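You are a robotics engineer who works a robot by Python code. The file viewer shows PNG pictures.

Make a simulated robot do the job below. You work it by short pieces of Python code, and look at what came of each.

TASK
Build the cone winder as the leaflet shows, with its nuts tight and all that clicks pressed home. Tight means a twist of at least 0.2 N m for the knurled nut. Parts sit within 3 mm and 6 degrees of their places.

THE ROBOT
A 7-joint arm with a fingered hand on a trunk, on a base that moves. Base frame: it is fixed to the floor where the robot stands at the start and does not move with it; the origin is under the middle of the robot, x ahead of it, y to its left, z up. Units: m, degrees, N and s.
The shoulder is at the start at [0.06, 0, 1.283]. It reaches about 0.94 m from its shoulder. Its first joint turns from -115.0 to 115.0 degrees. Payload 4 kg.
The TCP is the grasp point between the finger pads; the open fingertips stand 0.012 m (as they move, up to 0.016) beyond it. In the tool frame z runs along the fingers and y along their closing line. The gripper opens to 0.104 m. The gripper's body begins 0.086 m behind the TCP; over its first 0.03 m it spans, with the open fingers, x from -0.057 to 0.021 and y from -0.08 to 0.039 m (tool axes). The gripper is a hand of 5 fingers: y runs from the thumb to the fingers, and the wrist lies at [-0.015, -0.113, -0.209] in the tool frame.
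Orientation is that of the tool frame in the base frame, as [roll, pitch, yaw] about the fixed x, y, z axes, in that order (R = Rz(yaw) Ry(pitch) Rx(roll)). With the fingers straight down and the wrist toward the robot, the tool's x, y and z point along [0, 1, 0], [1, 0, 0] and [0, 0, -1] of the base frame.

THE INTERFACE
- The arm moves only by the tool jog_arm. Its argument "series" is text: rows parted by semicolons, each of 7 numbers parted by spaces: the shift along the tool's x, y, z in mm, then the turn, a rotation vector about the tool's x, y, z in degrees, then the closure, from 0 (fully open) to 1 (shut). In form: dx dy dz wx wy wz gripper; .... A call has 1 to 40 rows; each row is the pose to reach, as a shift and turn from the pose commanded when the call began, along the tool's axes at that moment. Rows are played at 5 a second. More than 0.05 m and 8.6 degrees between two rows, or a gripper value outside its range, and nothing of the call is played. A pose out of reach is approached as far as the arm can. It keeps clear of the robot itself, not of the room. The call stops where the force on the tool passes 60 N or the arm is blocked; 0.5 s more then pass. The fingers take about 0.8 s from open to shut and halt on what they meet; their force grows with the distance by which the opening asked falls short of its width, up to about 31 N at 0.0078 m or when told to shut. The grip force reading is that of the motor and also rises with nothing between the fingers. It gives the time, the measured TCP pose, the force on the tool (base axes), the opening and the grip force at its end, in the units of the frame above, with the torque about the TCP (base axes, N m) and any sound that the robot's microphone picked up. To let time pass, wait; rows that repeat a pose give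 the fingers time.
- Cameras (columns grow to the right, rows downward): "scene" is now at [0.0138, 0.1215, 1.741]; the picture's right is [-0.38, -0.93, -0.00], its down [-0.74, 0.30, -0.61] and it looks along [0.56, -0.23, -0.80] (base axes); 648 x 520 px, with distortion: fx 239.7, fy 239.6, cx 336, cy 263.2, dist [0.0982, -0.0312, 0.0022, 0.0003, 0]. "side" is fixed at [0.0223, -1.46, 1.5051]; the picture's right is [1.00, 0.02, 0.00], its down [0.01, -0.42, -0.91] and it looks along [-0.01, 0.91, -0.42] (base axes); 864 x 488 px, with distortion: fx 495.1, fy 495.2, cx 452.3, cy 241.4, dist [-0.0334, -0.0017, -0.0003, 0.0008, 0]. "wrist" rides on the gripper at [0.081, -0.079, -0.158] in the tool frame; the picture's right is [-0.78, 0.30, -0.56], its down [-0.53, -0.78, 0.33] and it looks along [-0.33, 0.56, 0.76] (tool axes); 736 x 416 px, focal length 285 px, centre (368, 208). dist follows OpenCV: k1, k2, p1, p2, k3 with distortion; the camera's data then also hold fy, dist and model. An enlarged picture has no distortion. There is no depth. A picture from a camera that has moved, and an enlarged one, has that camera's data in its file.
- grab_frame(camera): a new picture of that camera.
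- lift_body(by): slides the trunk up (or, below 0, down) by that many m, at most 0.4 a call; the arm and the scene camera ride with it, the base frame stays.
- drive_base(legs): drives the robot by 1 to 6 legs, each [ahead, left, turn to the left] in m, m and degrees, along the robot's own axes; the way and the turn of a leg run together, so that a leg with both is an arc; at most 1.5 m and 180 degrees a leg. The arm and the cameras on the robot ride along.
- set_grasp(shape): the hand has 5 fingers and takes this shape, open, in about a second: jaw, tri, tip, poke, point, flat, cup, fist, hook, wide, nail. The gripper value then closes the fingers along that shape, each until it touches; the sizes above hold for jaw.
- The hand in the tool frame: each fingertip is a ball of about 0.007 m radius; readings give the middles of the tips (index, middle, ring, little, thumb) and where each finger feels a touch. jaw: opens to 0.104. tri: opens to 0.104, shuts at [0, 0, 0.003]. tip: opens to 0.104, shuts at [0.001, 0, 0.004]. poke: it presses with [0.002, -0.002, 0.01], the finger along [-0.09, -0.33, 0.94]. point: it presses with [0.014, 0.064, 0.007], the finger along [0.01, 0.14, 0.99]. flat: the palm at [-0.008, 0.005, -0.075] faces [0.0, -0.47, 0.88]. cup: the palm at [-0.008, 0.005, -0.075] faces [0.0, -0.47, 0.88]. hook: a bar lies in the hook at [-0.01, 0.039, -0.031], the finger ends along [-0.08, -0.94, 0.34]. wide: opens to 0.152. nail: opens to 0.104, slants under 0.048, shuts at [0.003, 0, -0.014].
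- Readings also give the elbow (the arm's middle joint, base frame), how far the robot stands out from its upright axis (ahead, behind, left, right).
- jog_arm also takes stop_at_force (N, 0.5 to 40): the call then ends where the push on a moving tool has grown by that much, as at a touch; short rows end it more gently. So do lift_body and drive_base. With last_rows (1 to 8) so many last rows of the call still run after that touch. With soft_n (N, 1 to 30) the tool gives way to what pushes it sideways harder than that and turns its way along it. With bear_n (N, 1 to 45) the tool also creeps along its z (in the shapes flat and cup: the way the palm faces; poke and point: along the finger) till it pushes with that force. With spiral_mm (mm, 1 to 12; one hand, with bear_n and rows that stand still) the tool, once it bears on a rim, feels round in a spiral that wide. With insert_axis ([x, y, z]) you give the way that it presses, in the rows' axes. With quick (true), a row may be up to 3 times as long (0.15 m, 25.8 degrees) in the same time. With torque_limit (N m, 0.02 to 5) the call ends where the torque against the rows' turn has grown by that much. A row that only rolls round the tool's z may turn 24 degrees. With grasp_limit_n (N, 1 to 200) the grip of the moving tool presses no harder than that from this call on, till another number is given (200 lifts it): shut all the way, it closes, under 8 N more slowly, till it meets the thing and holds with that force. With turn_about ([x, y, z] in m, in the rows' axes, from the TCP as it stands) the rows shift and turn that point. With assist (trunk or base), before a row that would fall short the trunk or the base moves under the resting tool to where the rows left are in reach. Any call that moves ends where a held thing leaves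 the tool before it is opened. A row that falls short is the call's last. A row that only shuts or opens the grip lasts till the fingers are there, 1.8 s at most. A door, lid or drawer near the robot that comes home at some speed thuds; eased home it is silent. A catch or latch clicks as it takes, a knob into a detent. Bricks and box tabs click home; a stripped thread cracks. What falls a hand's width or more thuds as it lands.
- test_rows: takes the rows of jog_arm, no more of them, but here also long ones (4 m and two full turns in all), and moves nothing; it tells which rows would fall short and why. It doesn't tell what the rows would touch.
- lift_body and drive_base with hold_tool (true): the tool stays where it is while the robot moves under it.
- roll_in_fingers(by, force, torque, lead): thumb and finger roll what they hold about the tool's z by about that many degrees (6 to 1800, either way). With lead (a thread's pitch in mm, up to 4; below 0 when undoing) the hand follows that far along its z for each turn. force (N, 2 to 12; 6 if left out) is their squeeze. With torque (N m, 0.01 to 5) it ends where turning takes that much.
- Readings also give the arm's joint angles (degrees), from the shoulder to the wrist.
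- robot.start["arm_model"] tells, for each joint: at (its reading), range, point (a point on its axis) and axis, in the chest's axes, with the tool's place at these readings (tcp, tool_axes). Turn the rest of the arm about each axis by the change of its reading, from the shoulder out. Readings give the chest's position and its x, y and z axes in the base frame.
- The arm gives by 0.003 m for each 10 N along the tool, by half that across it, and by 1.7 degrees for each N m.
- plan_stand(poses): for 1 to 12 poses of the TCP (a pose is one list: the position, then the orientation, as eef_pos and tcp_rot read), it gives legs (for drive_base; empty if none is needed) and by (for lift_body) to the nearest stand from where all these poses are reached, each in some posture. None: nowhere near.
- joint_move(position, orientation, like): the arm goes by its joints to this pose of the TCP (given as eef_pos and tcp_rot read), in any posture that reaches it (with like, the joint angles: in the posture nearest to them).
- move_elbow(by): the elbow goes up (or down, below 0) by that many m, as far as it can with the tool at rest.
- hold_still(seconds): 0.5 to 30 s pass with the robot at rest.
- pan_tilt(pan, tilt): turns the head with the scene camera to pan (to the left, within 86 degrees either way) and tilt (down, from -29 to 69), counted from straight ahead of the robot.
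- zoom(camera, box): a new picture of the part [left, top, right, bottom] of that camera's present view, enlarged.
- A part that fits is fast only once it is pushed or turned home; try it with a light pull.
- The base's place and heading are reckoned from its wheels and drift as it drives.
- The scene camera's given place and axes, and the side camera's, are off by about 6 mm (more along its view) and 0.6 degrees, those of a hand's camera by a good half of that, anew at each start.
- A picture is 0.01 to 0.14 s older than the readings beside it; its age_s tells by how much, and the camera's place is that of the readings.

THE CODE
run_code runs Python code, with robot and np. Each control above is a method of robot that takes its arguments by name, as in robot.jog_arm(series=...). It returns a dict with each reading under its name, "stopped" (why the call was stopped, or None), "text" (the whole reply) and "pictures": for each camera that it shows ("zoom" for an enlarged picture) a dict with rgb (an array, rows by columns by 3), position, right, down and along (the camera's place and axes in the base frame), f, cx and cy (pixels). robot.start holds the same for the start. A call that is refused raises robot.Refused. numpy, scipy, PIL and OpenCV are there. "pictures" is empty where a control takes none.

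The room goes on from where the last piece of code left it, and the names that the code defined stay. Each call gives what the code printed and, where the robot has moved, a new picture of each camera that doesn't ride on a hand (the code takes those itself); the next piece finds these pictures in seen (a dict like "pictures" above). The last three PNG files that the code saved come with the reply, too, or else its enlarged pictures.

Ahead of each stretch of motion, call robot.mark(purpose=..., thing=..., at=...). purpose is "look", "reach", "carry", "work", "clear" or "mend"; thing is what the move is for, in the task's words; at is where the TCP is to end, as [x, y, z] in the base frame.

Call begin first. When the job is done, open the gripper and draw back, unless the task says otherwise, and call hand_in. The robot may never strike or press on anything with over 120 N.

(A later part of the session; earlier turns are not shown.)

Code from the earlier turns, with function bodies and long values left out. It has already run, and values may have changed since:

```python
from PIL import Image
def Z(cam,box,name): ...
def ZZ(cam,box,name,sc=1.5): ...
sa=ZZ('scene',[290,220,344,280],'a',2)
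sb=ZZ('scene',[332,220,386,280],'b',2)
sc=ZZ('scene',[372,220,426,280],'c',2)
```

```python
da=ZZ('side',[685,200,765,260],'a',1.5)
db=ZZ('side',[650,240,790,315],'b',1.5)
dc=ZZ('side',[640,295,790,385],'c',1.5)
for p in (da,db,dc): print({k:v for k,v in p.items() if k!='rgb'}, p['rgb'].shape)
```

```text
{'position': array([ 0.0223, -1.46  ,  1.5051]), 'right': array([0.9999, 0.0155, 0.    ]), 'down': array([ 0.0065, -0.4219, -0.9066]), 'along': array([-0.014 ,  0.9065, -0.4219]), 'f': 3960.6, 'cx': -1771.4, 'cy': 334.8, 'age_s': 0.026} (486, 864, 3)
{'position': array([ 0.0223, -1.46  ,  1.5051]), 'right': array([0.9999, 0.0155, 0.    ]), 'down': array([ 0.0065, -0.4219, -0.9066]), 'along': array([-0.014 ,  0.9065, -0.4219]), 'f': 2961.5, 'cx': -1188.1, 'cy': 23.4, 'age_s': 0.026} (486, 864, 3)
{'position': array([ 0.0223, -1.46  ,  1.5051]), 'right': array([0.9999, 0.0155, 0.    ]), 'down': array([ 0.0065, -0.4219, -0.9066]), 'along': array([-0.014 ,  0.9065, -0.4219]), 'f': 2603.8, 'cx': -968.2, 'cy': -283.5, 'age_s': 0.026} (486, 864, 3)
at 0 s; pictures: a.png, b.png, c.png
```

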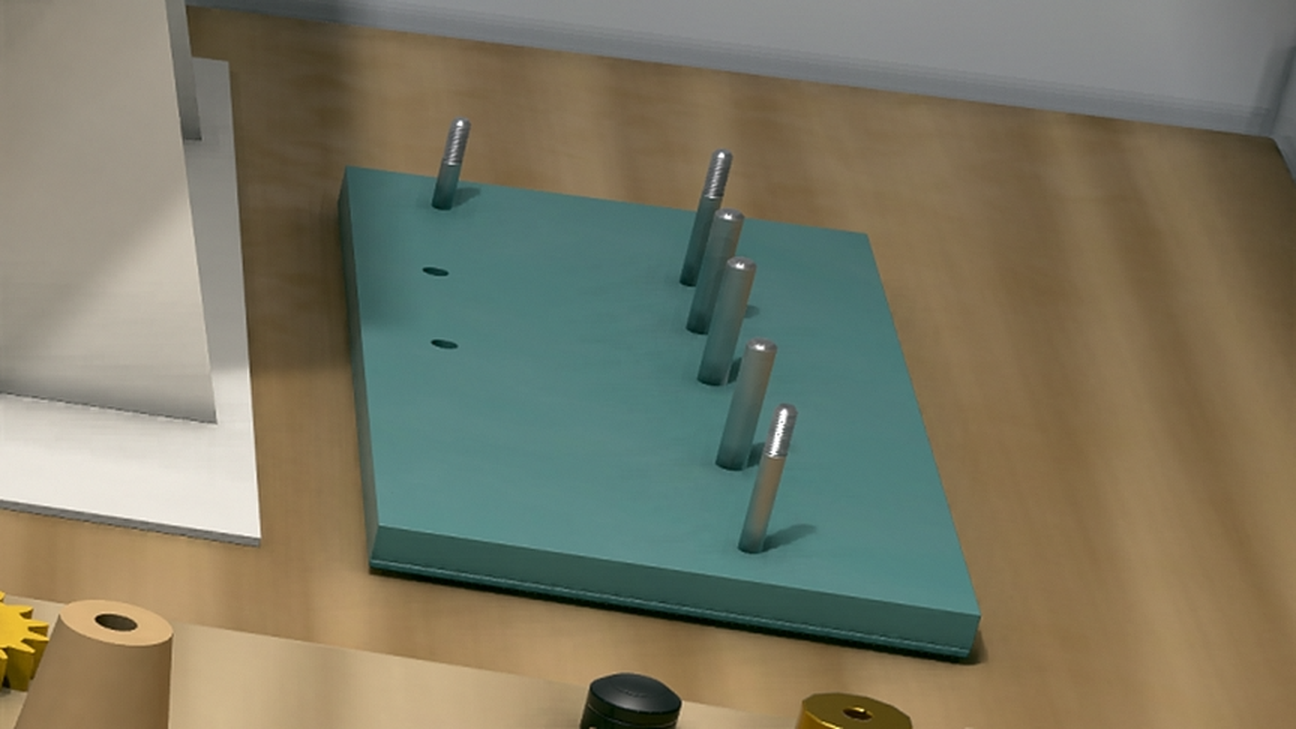

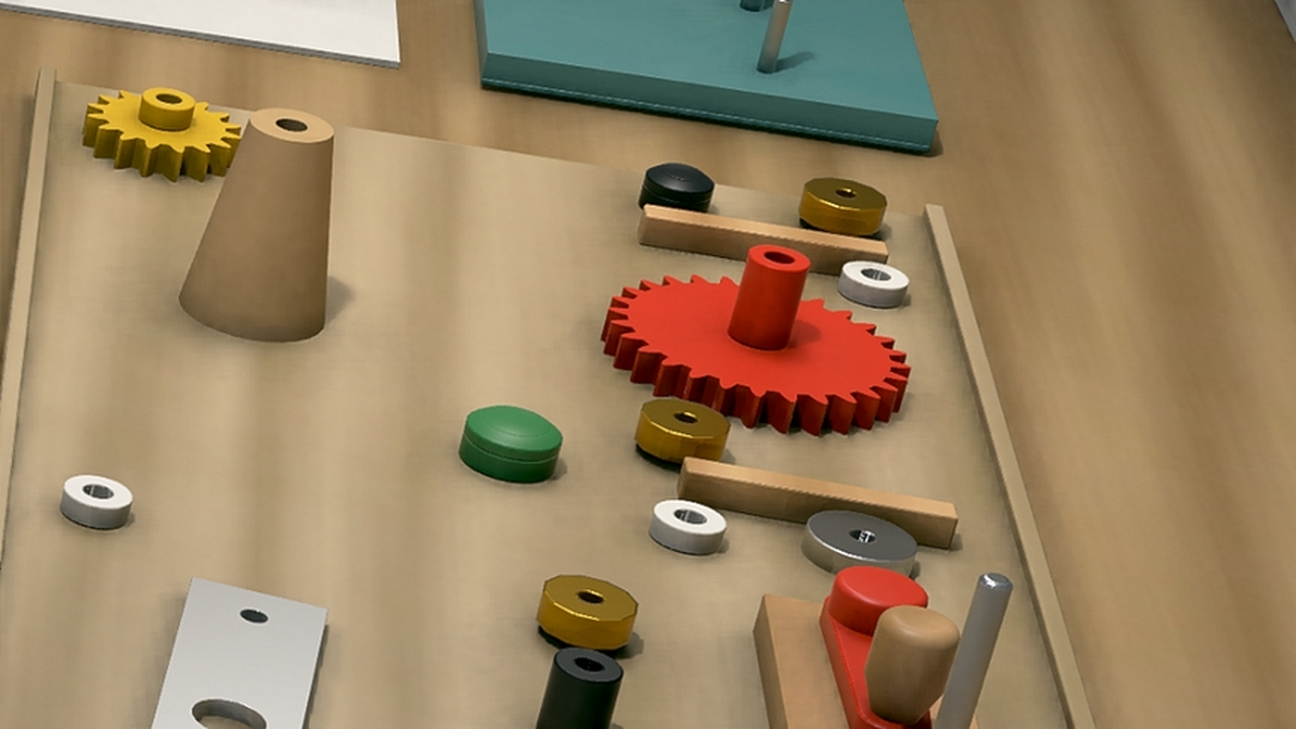

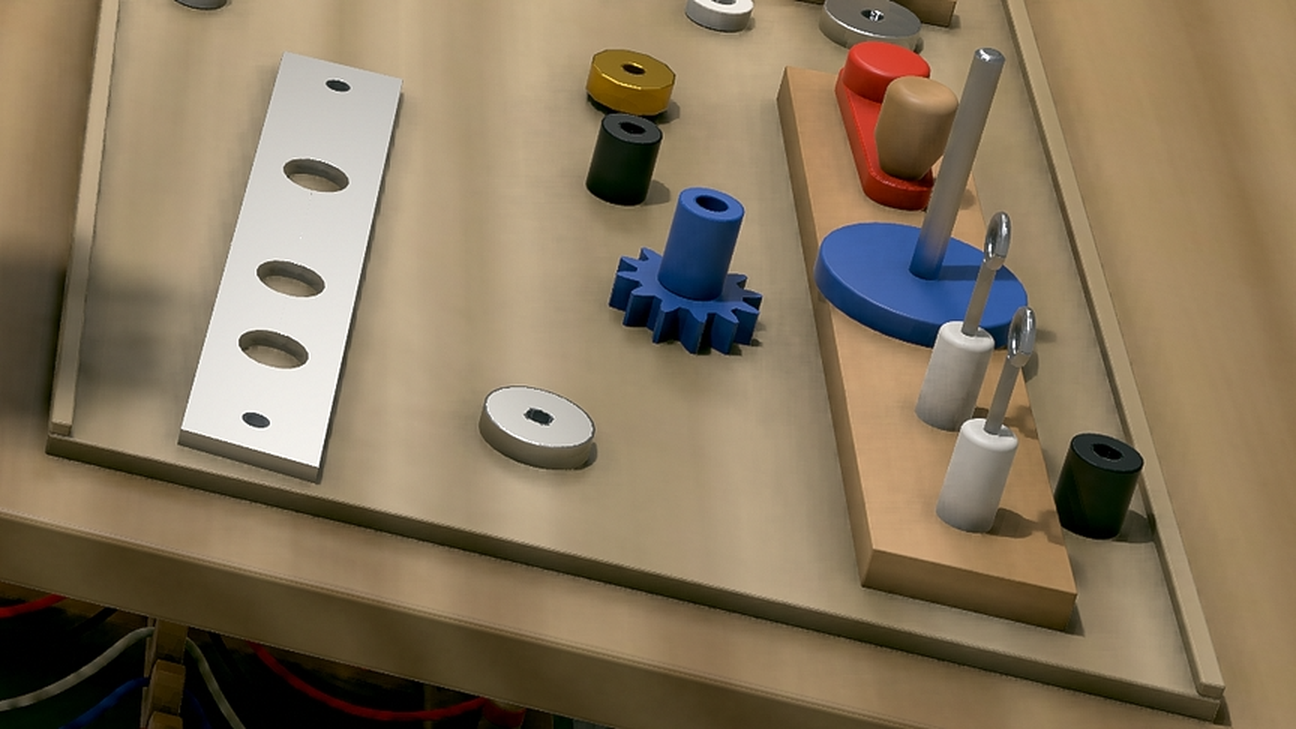

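```python
np.set_printoptions(precision=4,suppress=True,linewidth=150)
from scipy.spatial.transform import Rotation as Rot
def ray(p,u,v,s=1):
    u=(u+0.5)/s-0.5; v=(v+0.5)/s-0.5
    d=p['along']+p['right']*(u-p['cx'])/p['f']+p['down']*(v-p['cy'])/p['f']
    return np.array(p['position']),d/np.linalg.norm(d)
def tri(*rs):
    A=np.zeros((3,3));b=np.zeros(3)
    for o,d in rs:
        M=np.eye(3)-np.outer(d,d);A+=M;b+=M@o
    x=np.linalg.solve(A,b)
    return x,[np.linalg.norm(np.cross(x-o,d)) for o,d in rs]
def onz(r,z):
    o,d=r;return o+d*(z-o[2])/d[2]
def proj(p,X,s=1):
    d=np.array(X)-p['position'];z=d@p['along']
    return np.array([(p['cx']+p['f']*(d@p['right'])/z+0.5)*s-0.5,(p['cy']+p['f']*(d@p['down'])/z+0.5)*s-0.5])
C={'yellow':((sa,391,780),(db,168,99)),'cone':((sa,816,577),(db,292,124)),'nut1':((sa,367,224),(db,845,193)),
'w1':((sa,534,225),(db,875,272)),'red':((sa,762,246),(db,780,257)),'nut2':((sa,1005,374),(db,685,418)),
'disc1':((sa,1157,275),(db,862,537)),'w2':((sa,1188,390),(db,689,516)),'w3':((sb,680,839),(db,98,491)),
'nut3':((sb,717,457),(dc,632,68)),'sp1':((sb,921,448),(dc,632,128)),'blue':((sc,472,369),(dc,711,203)),
'disc2':((sc,761,557),(dc,538,415)),'brA':((sc,176,713),(dc,338,86)),'brB':((sc,919,770),(dc,255,420)),
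'br1':((sc,394,730),(dc,316,175)),'br2':((sc,627,747),(dc,291,278)),'br3':((sc,776,759),(dc,273,349)),
'spindle':((sc,422,70),(dc,988,53)),'g1':((sc,627,132),(dc,997,240)),'g2':((sc,795,132),(dc,1021,336)),
'trayFR':((sc,1026,957),(dc,46,455)),'baseBR':((sa,80,150),(db,936,121)),'baseFR':((sa,20,506),(db,487,51)),
'rackFR':((sc,841,339),(dc,873,549)),'rackBR':((sc,814,221),(dc,1076,594)),'rackFL':((sb,628,341),(dc,786,66))}
P0={}
for k,(a,b) in C.items():
    x,e=tri(ray(*a,2),ray(*b,1.5));P0[k]=x;print(k,x,np.round(e[0]*2000,1))
```

```text
yellow [0.7171 0.0095 0.8051] 15.5
cone [ 0.7019 -0.1136  0.8551] 14.9
nut1 [ 0.9329 -0.0493  0.7992] 16.0
w1 [ 0.9185 -0.099   0.7937] 15.2
red [ 0.8515 -0.1522  0.8271] 15.5
nut2 [ 0.799  -0.2104  0.7989] 15.5
disc1 [ 0.8246 -0.2724  0.7928] 15.8
w2 [ 0.7767 -0.2617  0.7931] 15.4
w3 [ 0.5991 -0.2496  0.7924] 15.1
nut3 [ 0.7181 -0.3187  0.7991] 15.6
sp1 [ 0.6911 -0.3717  0.809 ] 15.2
blue [ 0.679  -0.4412  0.8268] 15.2
disc2 [ 0.6059 -0.5037  0.7929] 15.5
brA [ 0.621  -0.3184  0.7903] 15.6
brB [ 0.5225 -0.5047  0.7904] 15.6
br1 [ 0.5918 -0.3734  0.7905] 15.3
br2 [ 0.5611 -0.4319  0.7906] 15.4
br3 [ 0.5413 -0.4692  0.7904] 15.5
spindle [ 0.7434 -0.4491  0.887 ] 15.5
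g1 [ 0.7194 -0.5099  0.8613] 15.3
g2 [ 0.7006 -0.5563  0.8611] 15.2
trayFR [ 0.4629 -0.505   0.7768] 15.7
baseBR [1.0063 0.0248 0.7921] 16.4
baseFR [0.8663 0.08   0.7929] 15.6
rackFR [ 0.6686 -0.57    0.7977] 15.0
rackBR [ 0.7142 -0.5891  0.7984] 15.1
rackFL [ 0.772  -0.3147  0.798 ] 15.4
at 0 s; pictures: none, as the robot has not moved
```

```python
ea=ZZ('side',[600,130,800,270],'a',1.5)
eb=ZZ('scene',[150,200,300,310],'b',2)
ec=ZZ('side',[660,0,864,130],'c',1.5)
```

```text
at 0 s; pictures: a.png, b.png, c.png
```

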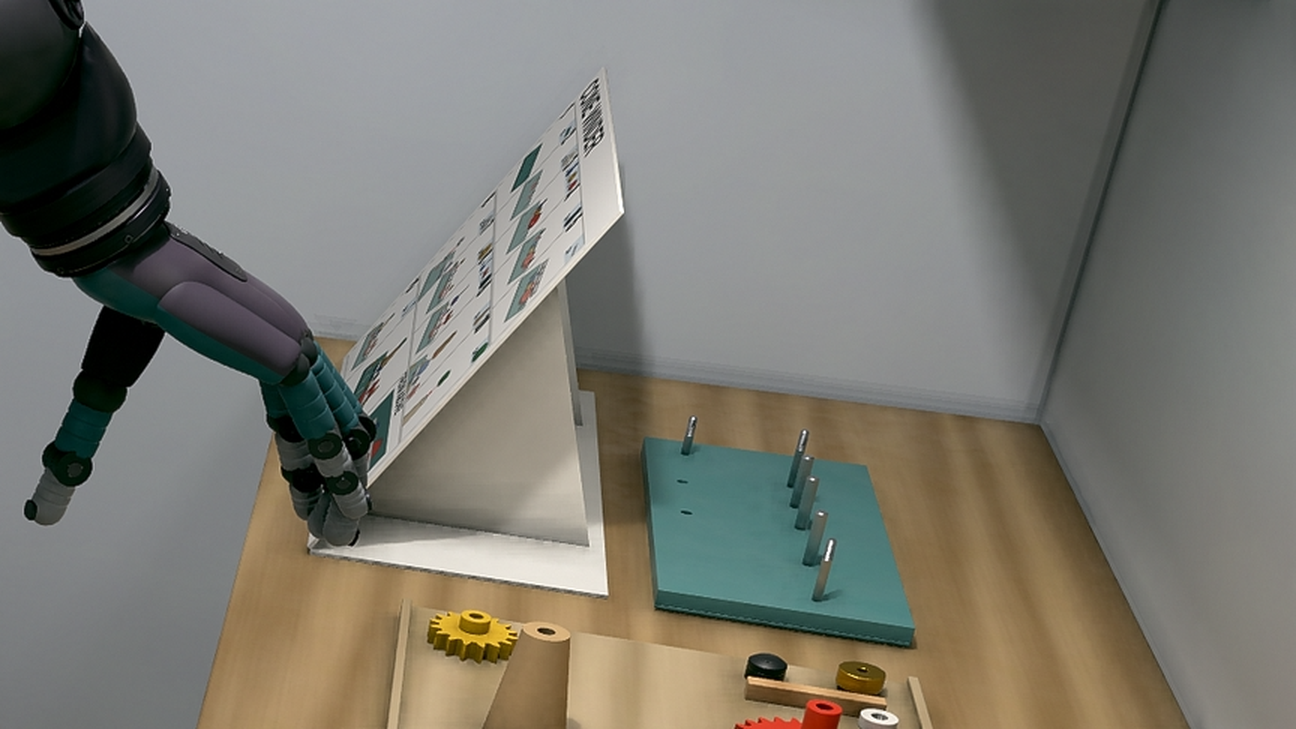

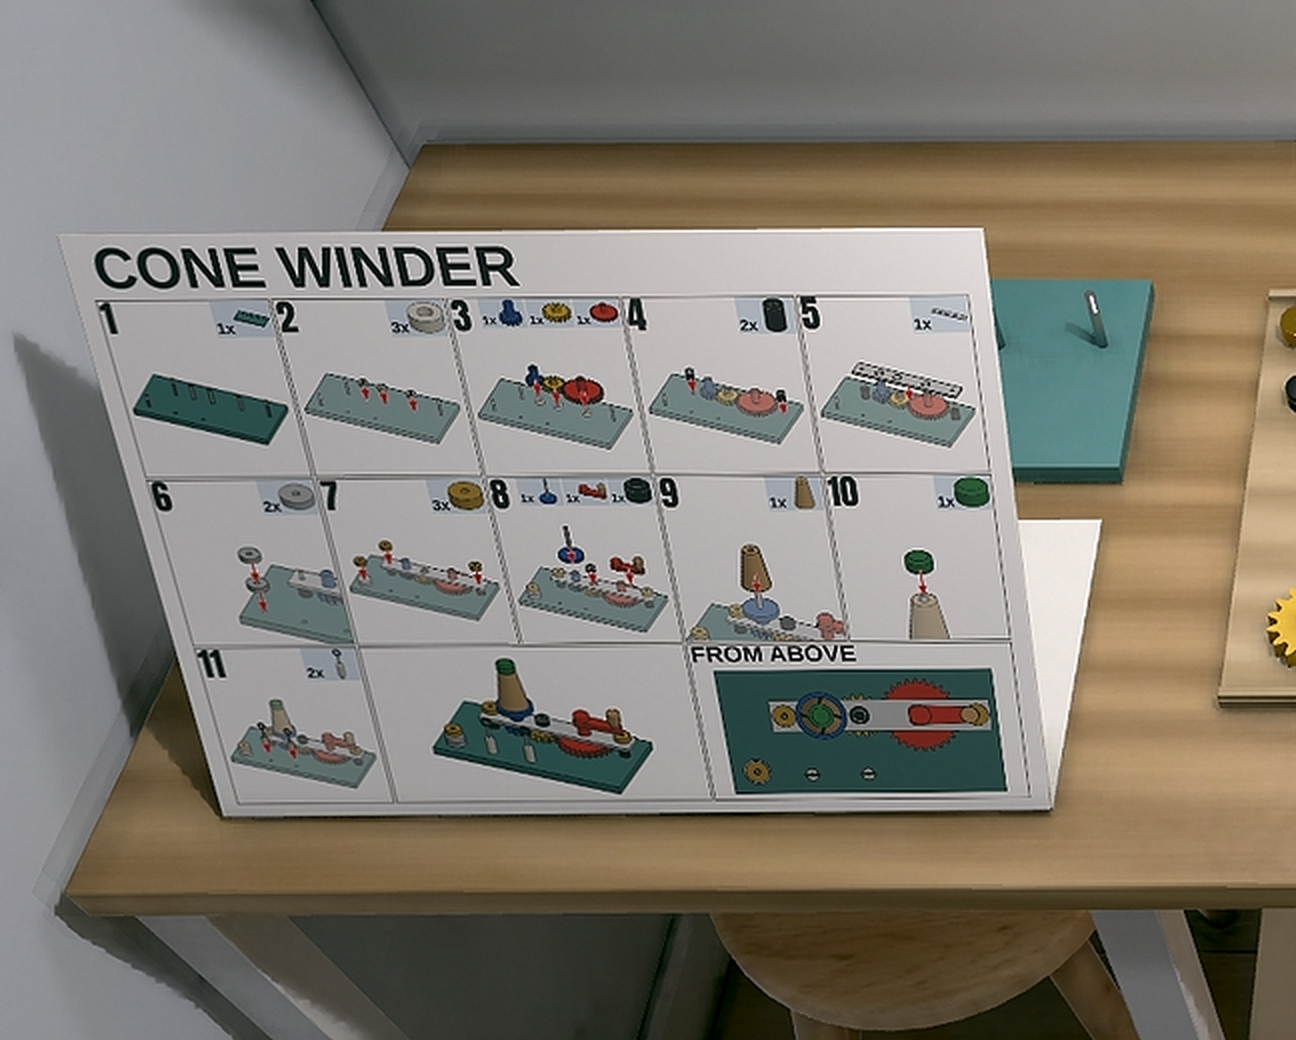

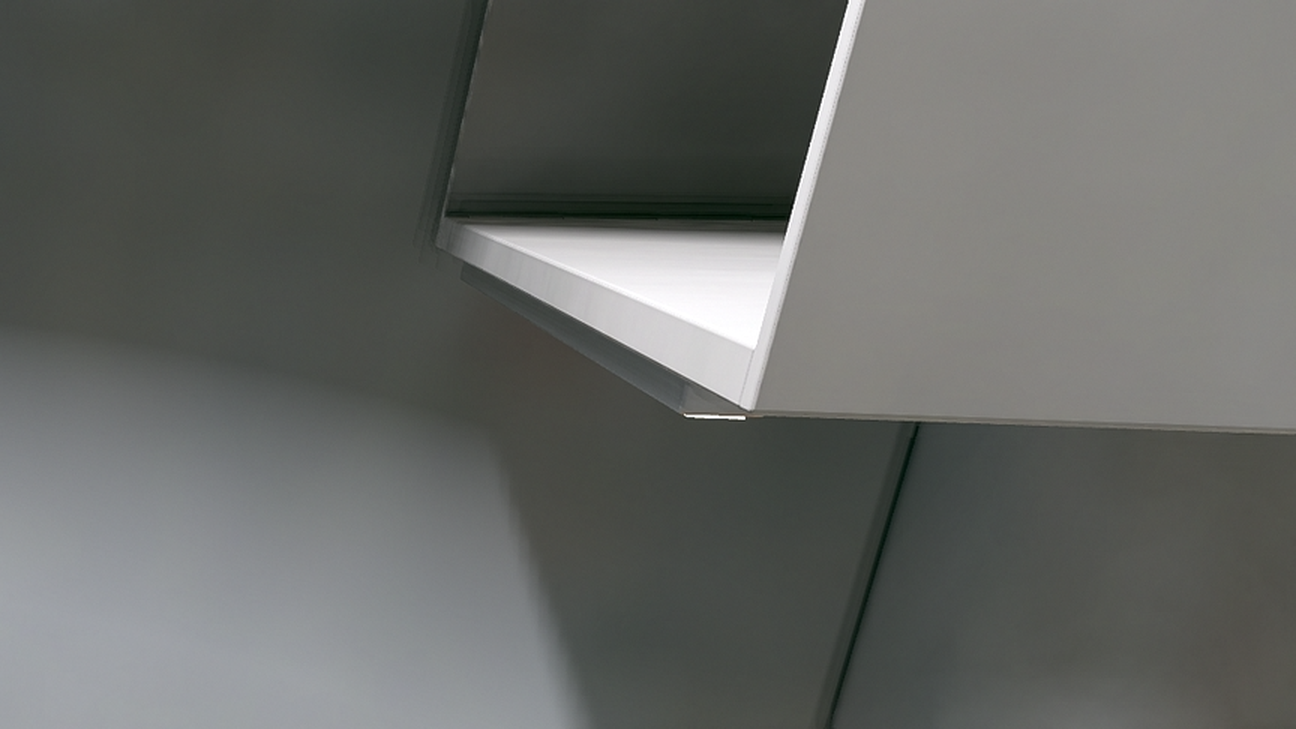

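```python
fa=ZZ('scene',[30,50,190,170],'a',1.5)
fb=ZZ('scene',[390,50,550,170],'b',1.5)
w=robot.grab_frame(camera='wrist')['pictures']['wrist']
Image.fromarray(w['rgb']).resize((1472,832),Image.LANCZOS).save('c.png')
print({k:v for k,v in w.items() if k!='rgb'})
C2={'leafTL':((eb,58,234),(ea,604,68)),'leafTR':((eb,984,228),(ea,624,212)),'leafBR':((eb,1054,810),(ea,308,551)),'footBR':((eb,1102,520),(ea,607,595)),
'deskBL':((eb,423,145),(ea,1041,425)),'studR':((eb,1091,292),(ea,832,540)),'studRb':((eb,1101,344),(ea,818,599))}
for k,(a,b) in C2.items():
    x,e=tri(ray(*a,2),ray(*b,1.5));P0[k]=x;print(k,x,np.round(e[0]*2000,1))
```

```text
{'position': array([ 0.2957, -0.3534,  1.2302]), 'right': array([ 0.2966, -0.7765,  0.5559]), 'down': array([-0.7779, -0.5341, -0.331 ]), 'along': array([ 0.5539, -0.3343, -0.7626]), 'f': 284.6, 'cx': 368.0, 'cy': 208.0, 'age_s': 0.028}
leafTL [0.9601 0.5053 1.0422] 16.6
leafTR [0.8049 0.1127 1.0426] 14.2
leafBR [0.6654 0.1683 0.779 ] 15.4
footBR [0.8434 0.0985 0.78  ] 15.8
deskBL [1.3278 0.4331 0.7756] 16.0
studR [0.9624 0.0642 0.8374] 16.2
studRb [0.9647 0.0663 0.7934] 15.4
at 0 s; pictures: a.png, b.png, c.png
```

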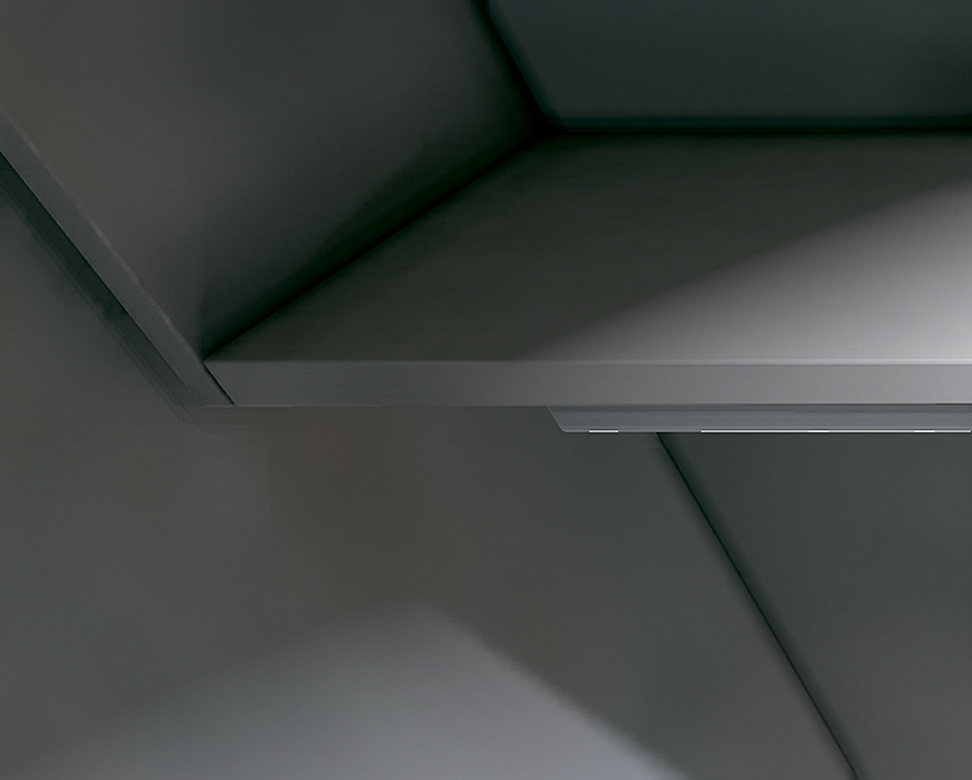

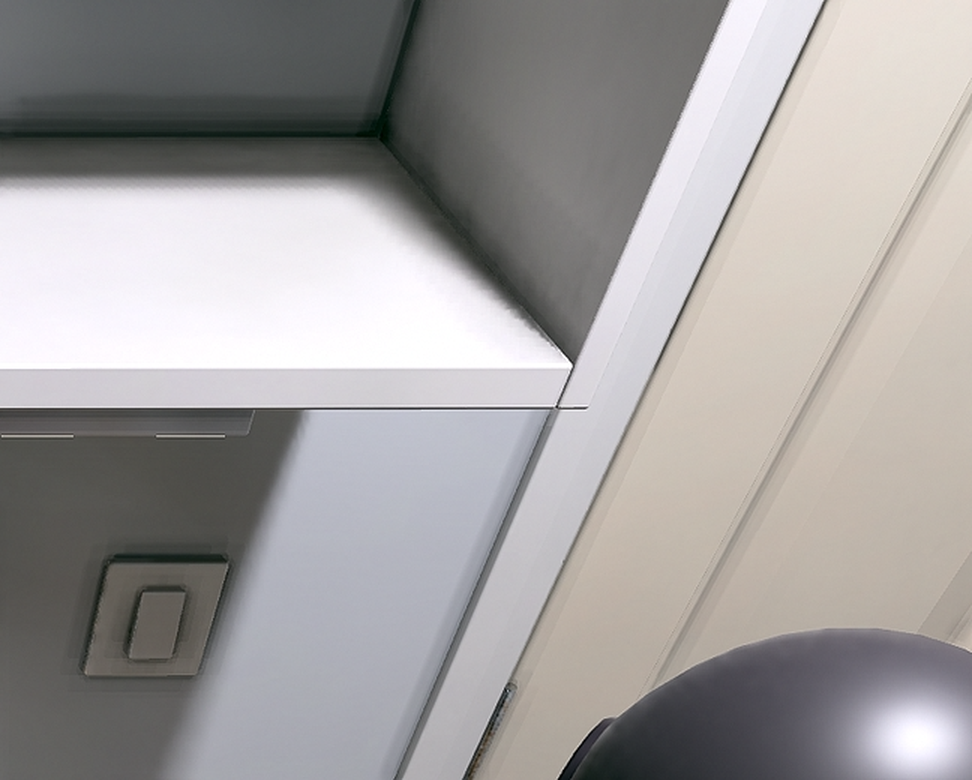

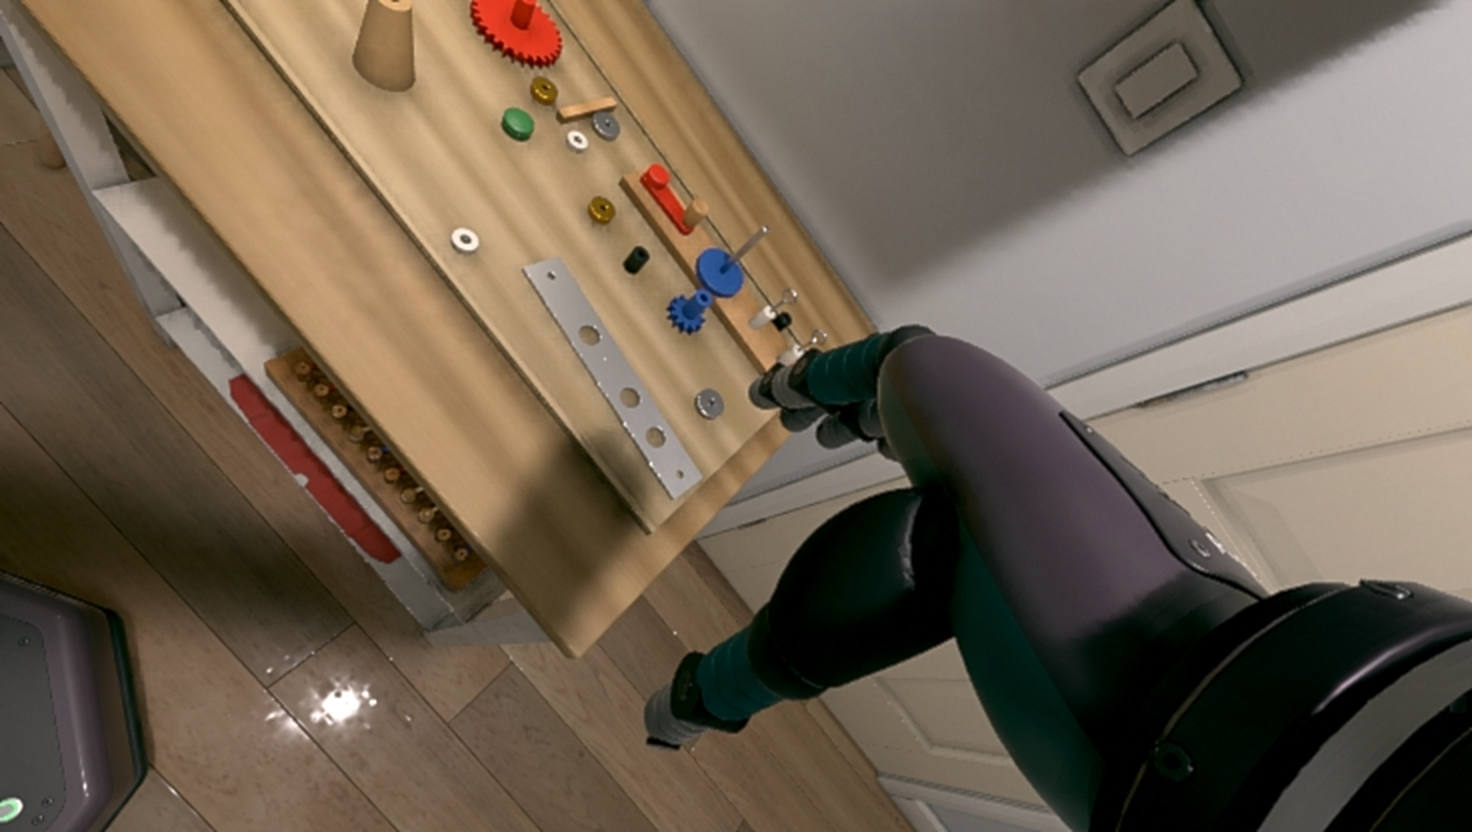

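```python
C3={'shelfFL':((fa,233,405),(ec,445,249)),'shelfFR':((fb,588,407),(ec,756,410)),'lampR':((fb,248,435),(ec,683,414)),'lampL':((fa,566,431),(ec,462,279))}
for k,(a,b) in C3.items():
    x,e=tri(ray(*a,1.5),ray(*b,1.5));P0[k]=x;print(k,x,np.round(e[0]*2000,1))
for nm,(uv,z) in {'tstud':((444,206),0.793),'h1':((436,271),0.793),'h2':((444,344),0.793),'sL':((690,283),0.793),'aB':((700,330),0.793),'aY':((712,381),0.793),'aR':((730,465),0.793),'sR':((751,549),0.793),'cFL':((346,167),0.793),'cBL':((868,234),0.793),'cBR':((981,615),0.793),'cFR':((378,526),0.793)}.items():
    P0[nm]=onz(ray(da,*uv,1.5),z)
d=P0['leafTL']-P0['leafTR'];print(np.degrees(np.arctan2(d[0],d[1])))
d=P0['rackFL']-P0['rackFR'];print(np.degrees(np.arctan2(d[0],d[1])))
d=P0['cFL']-P0['cFR'];print(np.degrees(np.arctan2(d[0],d[1])))
th=np.radians(-22)
U=np.array([np.cos(th),np.sin(th),0]);V=np.array([-np.sin(th),np.cos(th),0])
for k,x in P0.items(): print(k.ljust(8),np.round([x@U,x@V,x[2]],4))
for uv in [(66,896),(1296,886)]:
    x=onz(ray(eb,*uv,2),0.777);print('deskfront',x@U,x@V)
```

```text
shelfFL [1.027  0.5332 1.4185] 14.2
shelfFR [ 0.577  -0.5764  1.4209] 9.1
lampR [ 0.6398 -0.4349  1.406 ] 10.6
lampL [0.9731 0.3957 1.4064] 13.4
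21.569550664306934
22.0378224233598
22.1516532453755
yellow   [0.6613 0.2775 0.8051]
cone     [0.6934 0.1576 0.8551]
nut1     [0.8834 0.3038 0.7992]
w1       [0.8887 0.2523 0.7937]
red      [0.8465 0.1778 0.8271]
nut2     [0.8196 0.1042 0.7989]
disc1    [0.8666 0.0563 0.7928]
w2       [0.8182 0.0483 0.7931]
w3       [ 0.649  -0.007   0.7924]
nut3     [ 0.7852 -0.0264  0.7991]
sp1      [ 0.78   -0.0857  0.809 ]
blue     [ 0.7948 -0.1547  0.8268]
disc2    [ 0.7504 -0.2401  0.7929]
brA      [ 0.695  -0.0626  0.7903]
brB      [ 0.6735 -0.2722  0.7904]
br1      [ 0.6886 -0.1245  0.7905]
br2      [ 0.682  -0.1903  0.7906]
br3      [ 0.6777 -0.2322  0.7904]
spindle  [ 0.8575 -0.1379  0.887 ]
g1       [ 0.858  -0.2033  0.8613]
g2       [ 0.858  -0.2533  0.8611]
trayFR   [ 0.6184 -0.2948  0.7768]
baseBR   [0.9237 0.4    0.7921]
baseFR   [0.7733 0.3987 0.7929]
rackFR   [ 0.8335 -0.278   0.7977]
rackBR   [ 0.8829 -0.2787  0.7984]
rackFL   [ 0.8336 -0.0026  0.798 ]
leafTL   [0.7009 0.8282 1.0422]
leafTR   [0.7041 0.4061 1.0426]
leafBR   [0.5539 0.4053 0.779 ]
footBR   [0.745  0.4073 0.78  ]
deskBL   [1.0689 0.899  0.7756]
studR    [0.8683 0.42   0.8374]
studRb   [0.8697 0.4229 0.7934]
shelfFL  [0.7525 0.8791 1.4185]
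shelfFR  [ 0.7509 -0.3183  1.4209]
lampR    [ 0.7561 -0.1636  1.406 ]
lampL    [0.754  0.7314 1.4064]
tstud    [0.7947 0.6542 0.793 ]
h1       [0.7899 0.5941 0.793 ]
h2       [0.7895 0.5322 0.793 ]
sL       [0.8617 0.614  0.793 ]
aB       [0.8615 0.5741 0.793 ]
aY       [0.8616 0.5326 0.793 ]
aR       [0.8612 0.4674 0.793 ]
sR       [0.8617 0.4064 0.793 ]
cFL      [0.7671 0.6789 0.793 ]
cBL      [0.9165 0.6803 0.793 ]
cBR      [0.9158 0.3836 0.793 ]
cFR      [0.7663 0.3825 0.793 ]
deskfront 0.5157040910623143 0.8983778687571337
deskfront 0.5184392114163691 0.28015929056551175
at 0 s; pictures: none, as the robot has not moved
```

```python
ga=ZZ('scene',[200,280,420,440],'a',2)
gb=ZZ('side',[360,320,720,488],'b',1.5)
gc=ZZ('side',[440,0,700,240],'c',1.5)
```

```text
at 0 s; pictures: a.png, b.png, c.png
```

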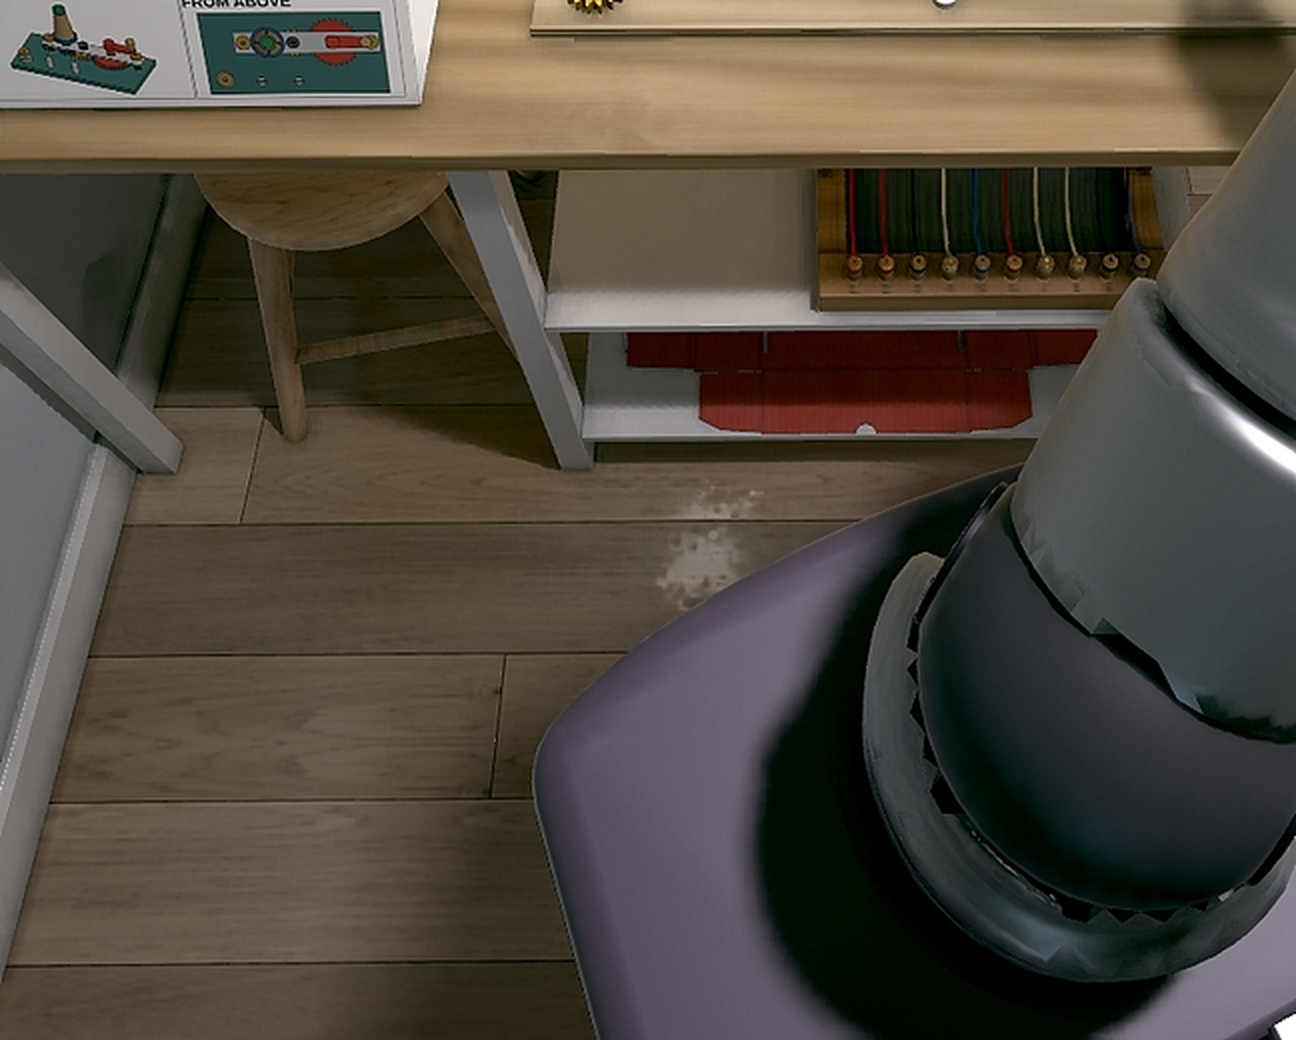

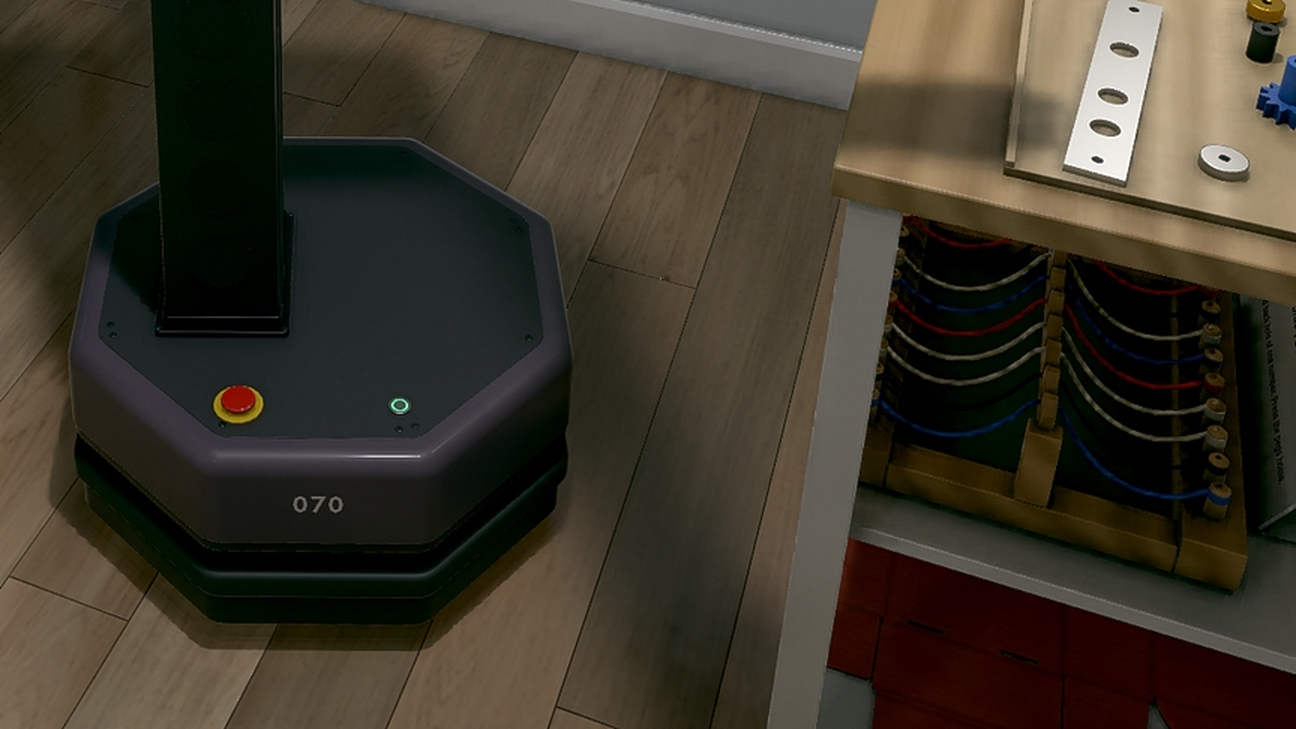

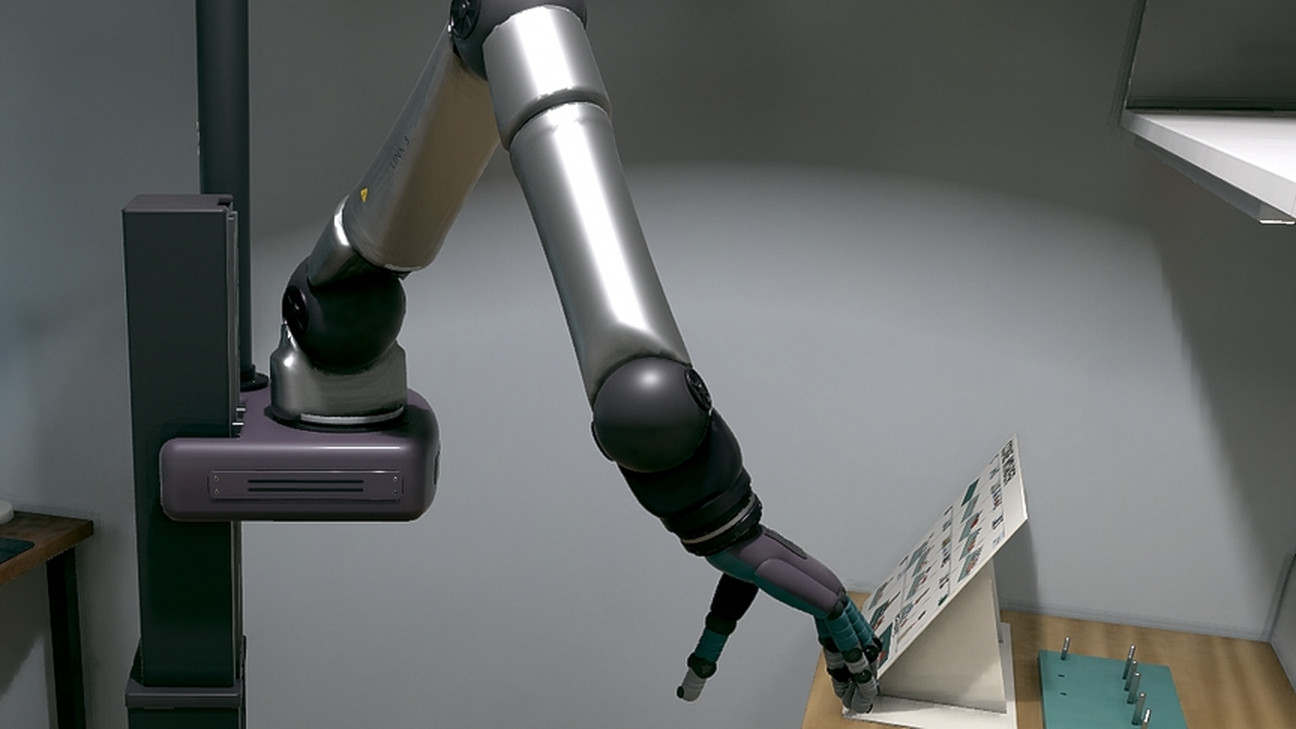

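```python
def D(x): return np.array([x@U,x@V,x[2]])
def B(u,v,z): return u*U+v*V+np.array([0,0,z])
for nm,uv,z in [('legL',(140,473),0),('legL2',(177,473),0),('legM',(561,470),0),('legM2',(592,470),0),('stoolfoot',(295,442),0),('seat',(315,249),0.43),('wall',(125,520),0),('lowshelf',(800,441),0.08),('midshelf',(800,331),0.42)]:
    print(nm,D(onz(ray(ga,*uv,2),z)))
print('deskFR',D(onz(ray(gb,835,165,1.5),0.777)))
W=np.array([0.2592,-0.449,1.282]);zz=(W-gc['position'])@gc['along'];print(proj(gc,W,1.5),zz,'wrist r',59/1.5/gc['f']*zz,'forearm r',50/1.5/gc['f']*zz)
print('cam',proj(gc,w['position'],1.5))
am=robot.start['arm_model']
Q0=np.array(am['at']);PT=np.array(am['point']);AX=np.array(am['axis']);AX/=np.linalg.norm(AX,axis=1)[:,None]
RNG=np.array(am['range']);T0=np.array(am['tcp']);R0=np.array(am['tool_axes']).T
def fk(q):
    R=np.eye(3);t=np.zeros(3);pts=[];axs=[]
    for i in range(7):
        p=R@PT[i]+t;a=R@AX[i];pts.append(p);axs.append(a)
        Ri=Rot.from_rotvec(a*np.radians(q[i]-Q0[i])).as_matrix()
        R=Ri@R;t=Ri@(t-p)+p
    return R@T0+t,R@R0,np.array(pts),np.array(axs)
t,R,pts,axs=fk(np.zeros(7));print(t,R,pts,axs,sep='\n')
# leaflet support
for uv,v in [((560,283),0.49),((588,545),0.49),((370,510),0.49)]:
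    o,d=ray(ea,*uv,1.5);s=(v-0.008-o@V)/(d@V);print(D(o+s*d))
print(D(onz(ray(ea,588,545,1.5),0.78)),D(onz(ray(ea,583,424,1.5),0.78)))
```

```text
legL [0.5316 0.9019 0.    ]
legL2 [0.5314 0.8576 0.    ]
legM [0.5328 0.3987 0.    ]
legM2 [ 0.5326  0.3616 -0.    ]
stoolfoot [0.568  0.7242 0.    ]
seat [0.612  0.5942 0.43  ]
wall [0.477  0.9046 0.    ]
lowshelf [0.5388 0.1126 0.08  ]
midshelf [0.5282 0.1131 0.42  ]
deskFR [ 0.507  -0.3346  0.777 ]
[661.9186 406.3201] 1.0072807899999998 wrist r 0.040117163905764815 forearm r 0.03399759653030916
cam [676.3955 447.1623]
[0.0932 0.0172 0.9355]
[[ 0.     -0.7993  0.6009]
 [ 1.      0.0007  0.0008]
 [-0.0011  0.6009  0.7993]]
[[ 0.059   0.0012 -0.0998]
 [ 0.0589  0.0013  0.0002]
 [ 0.0588  0.0013  0.1052]
 [ 0.0586  0.0016  0.3502]
 [ 0.0584  0.0017  0.4622]
 [ 0.0582  0.0019  0.7001]
 [ 0.0581  0.002   0.7701]]
[[ 0.0009 -0.001  -1.    ]
 [ 0.      1.     -0.001 ]
 [-0.001   0.001   1.    ]
 [ 0.0001  1.     -0.0011]
 [-0.001   0.0011  1.    ]
 [ 0.0001  1.     -0.0011]
 [-0.0011  0.0011  1.    ]]
[0.676  0.482  0.9636]
[0.7279 0.482  0.7782]
[0.5836 0.482  0.7807]
[0.7276 0.4775 0.78  ] [0.7273 0.7284 0.78  ]
at 0 s; pictures: none, as the robot has not moved
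```

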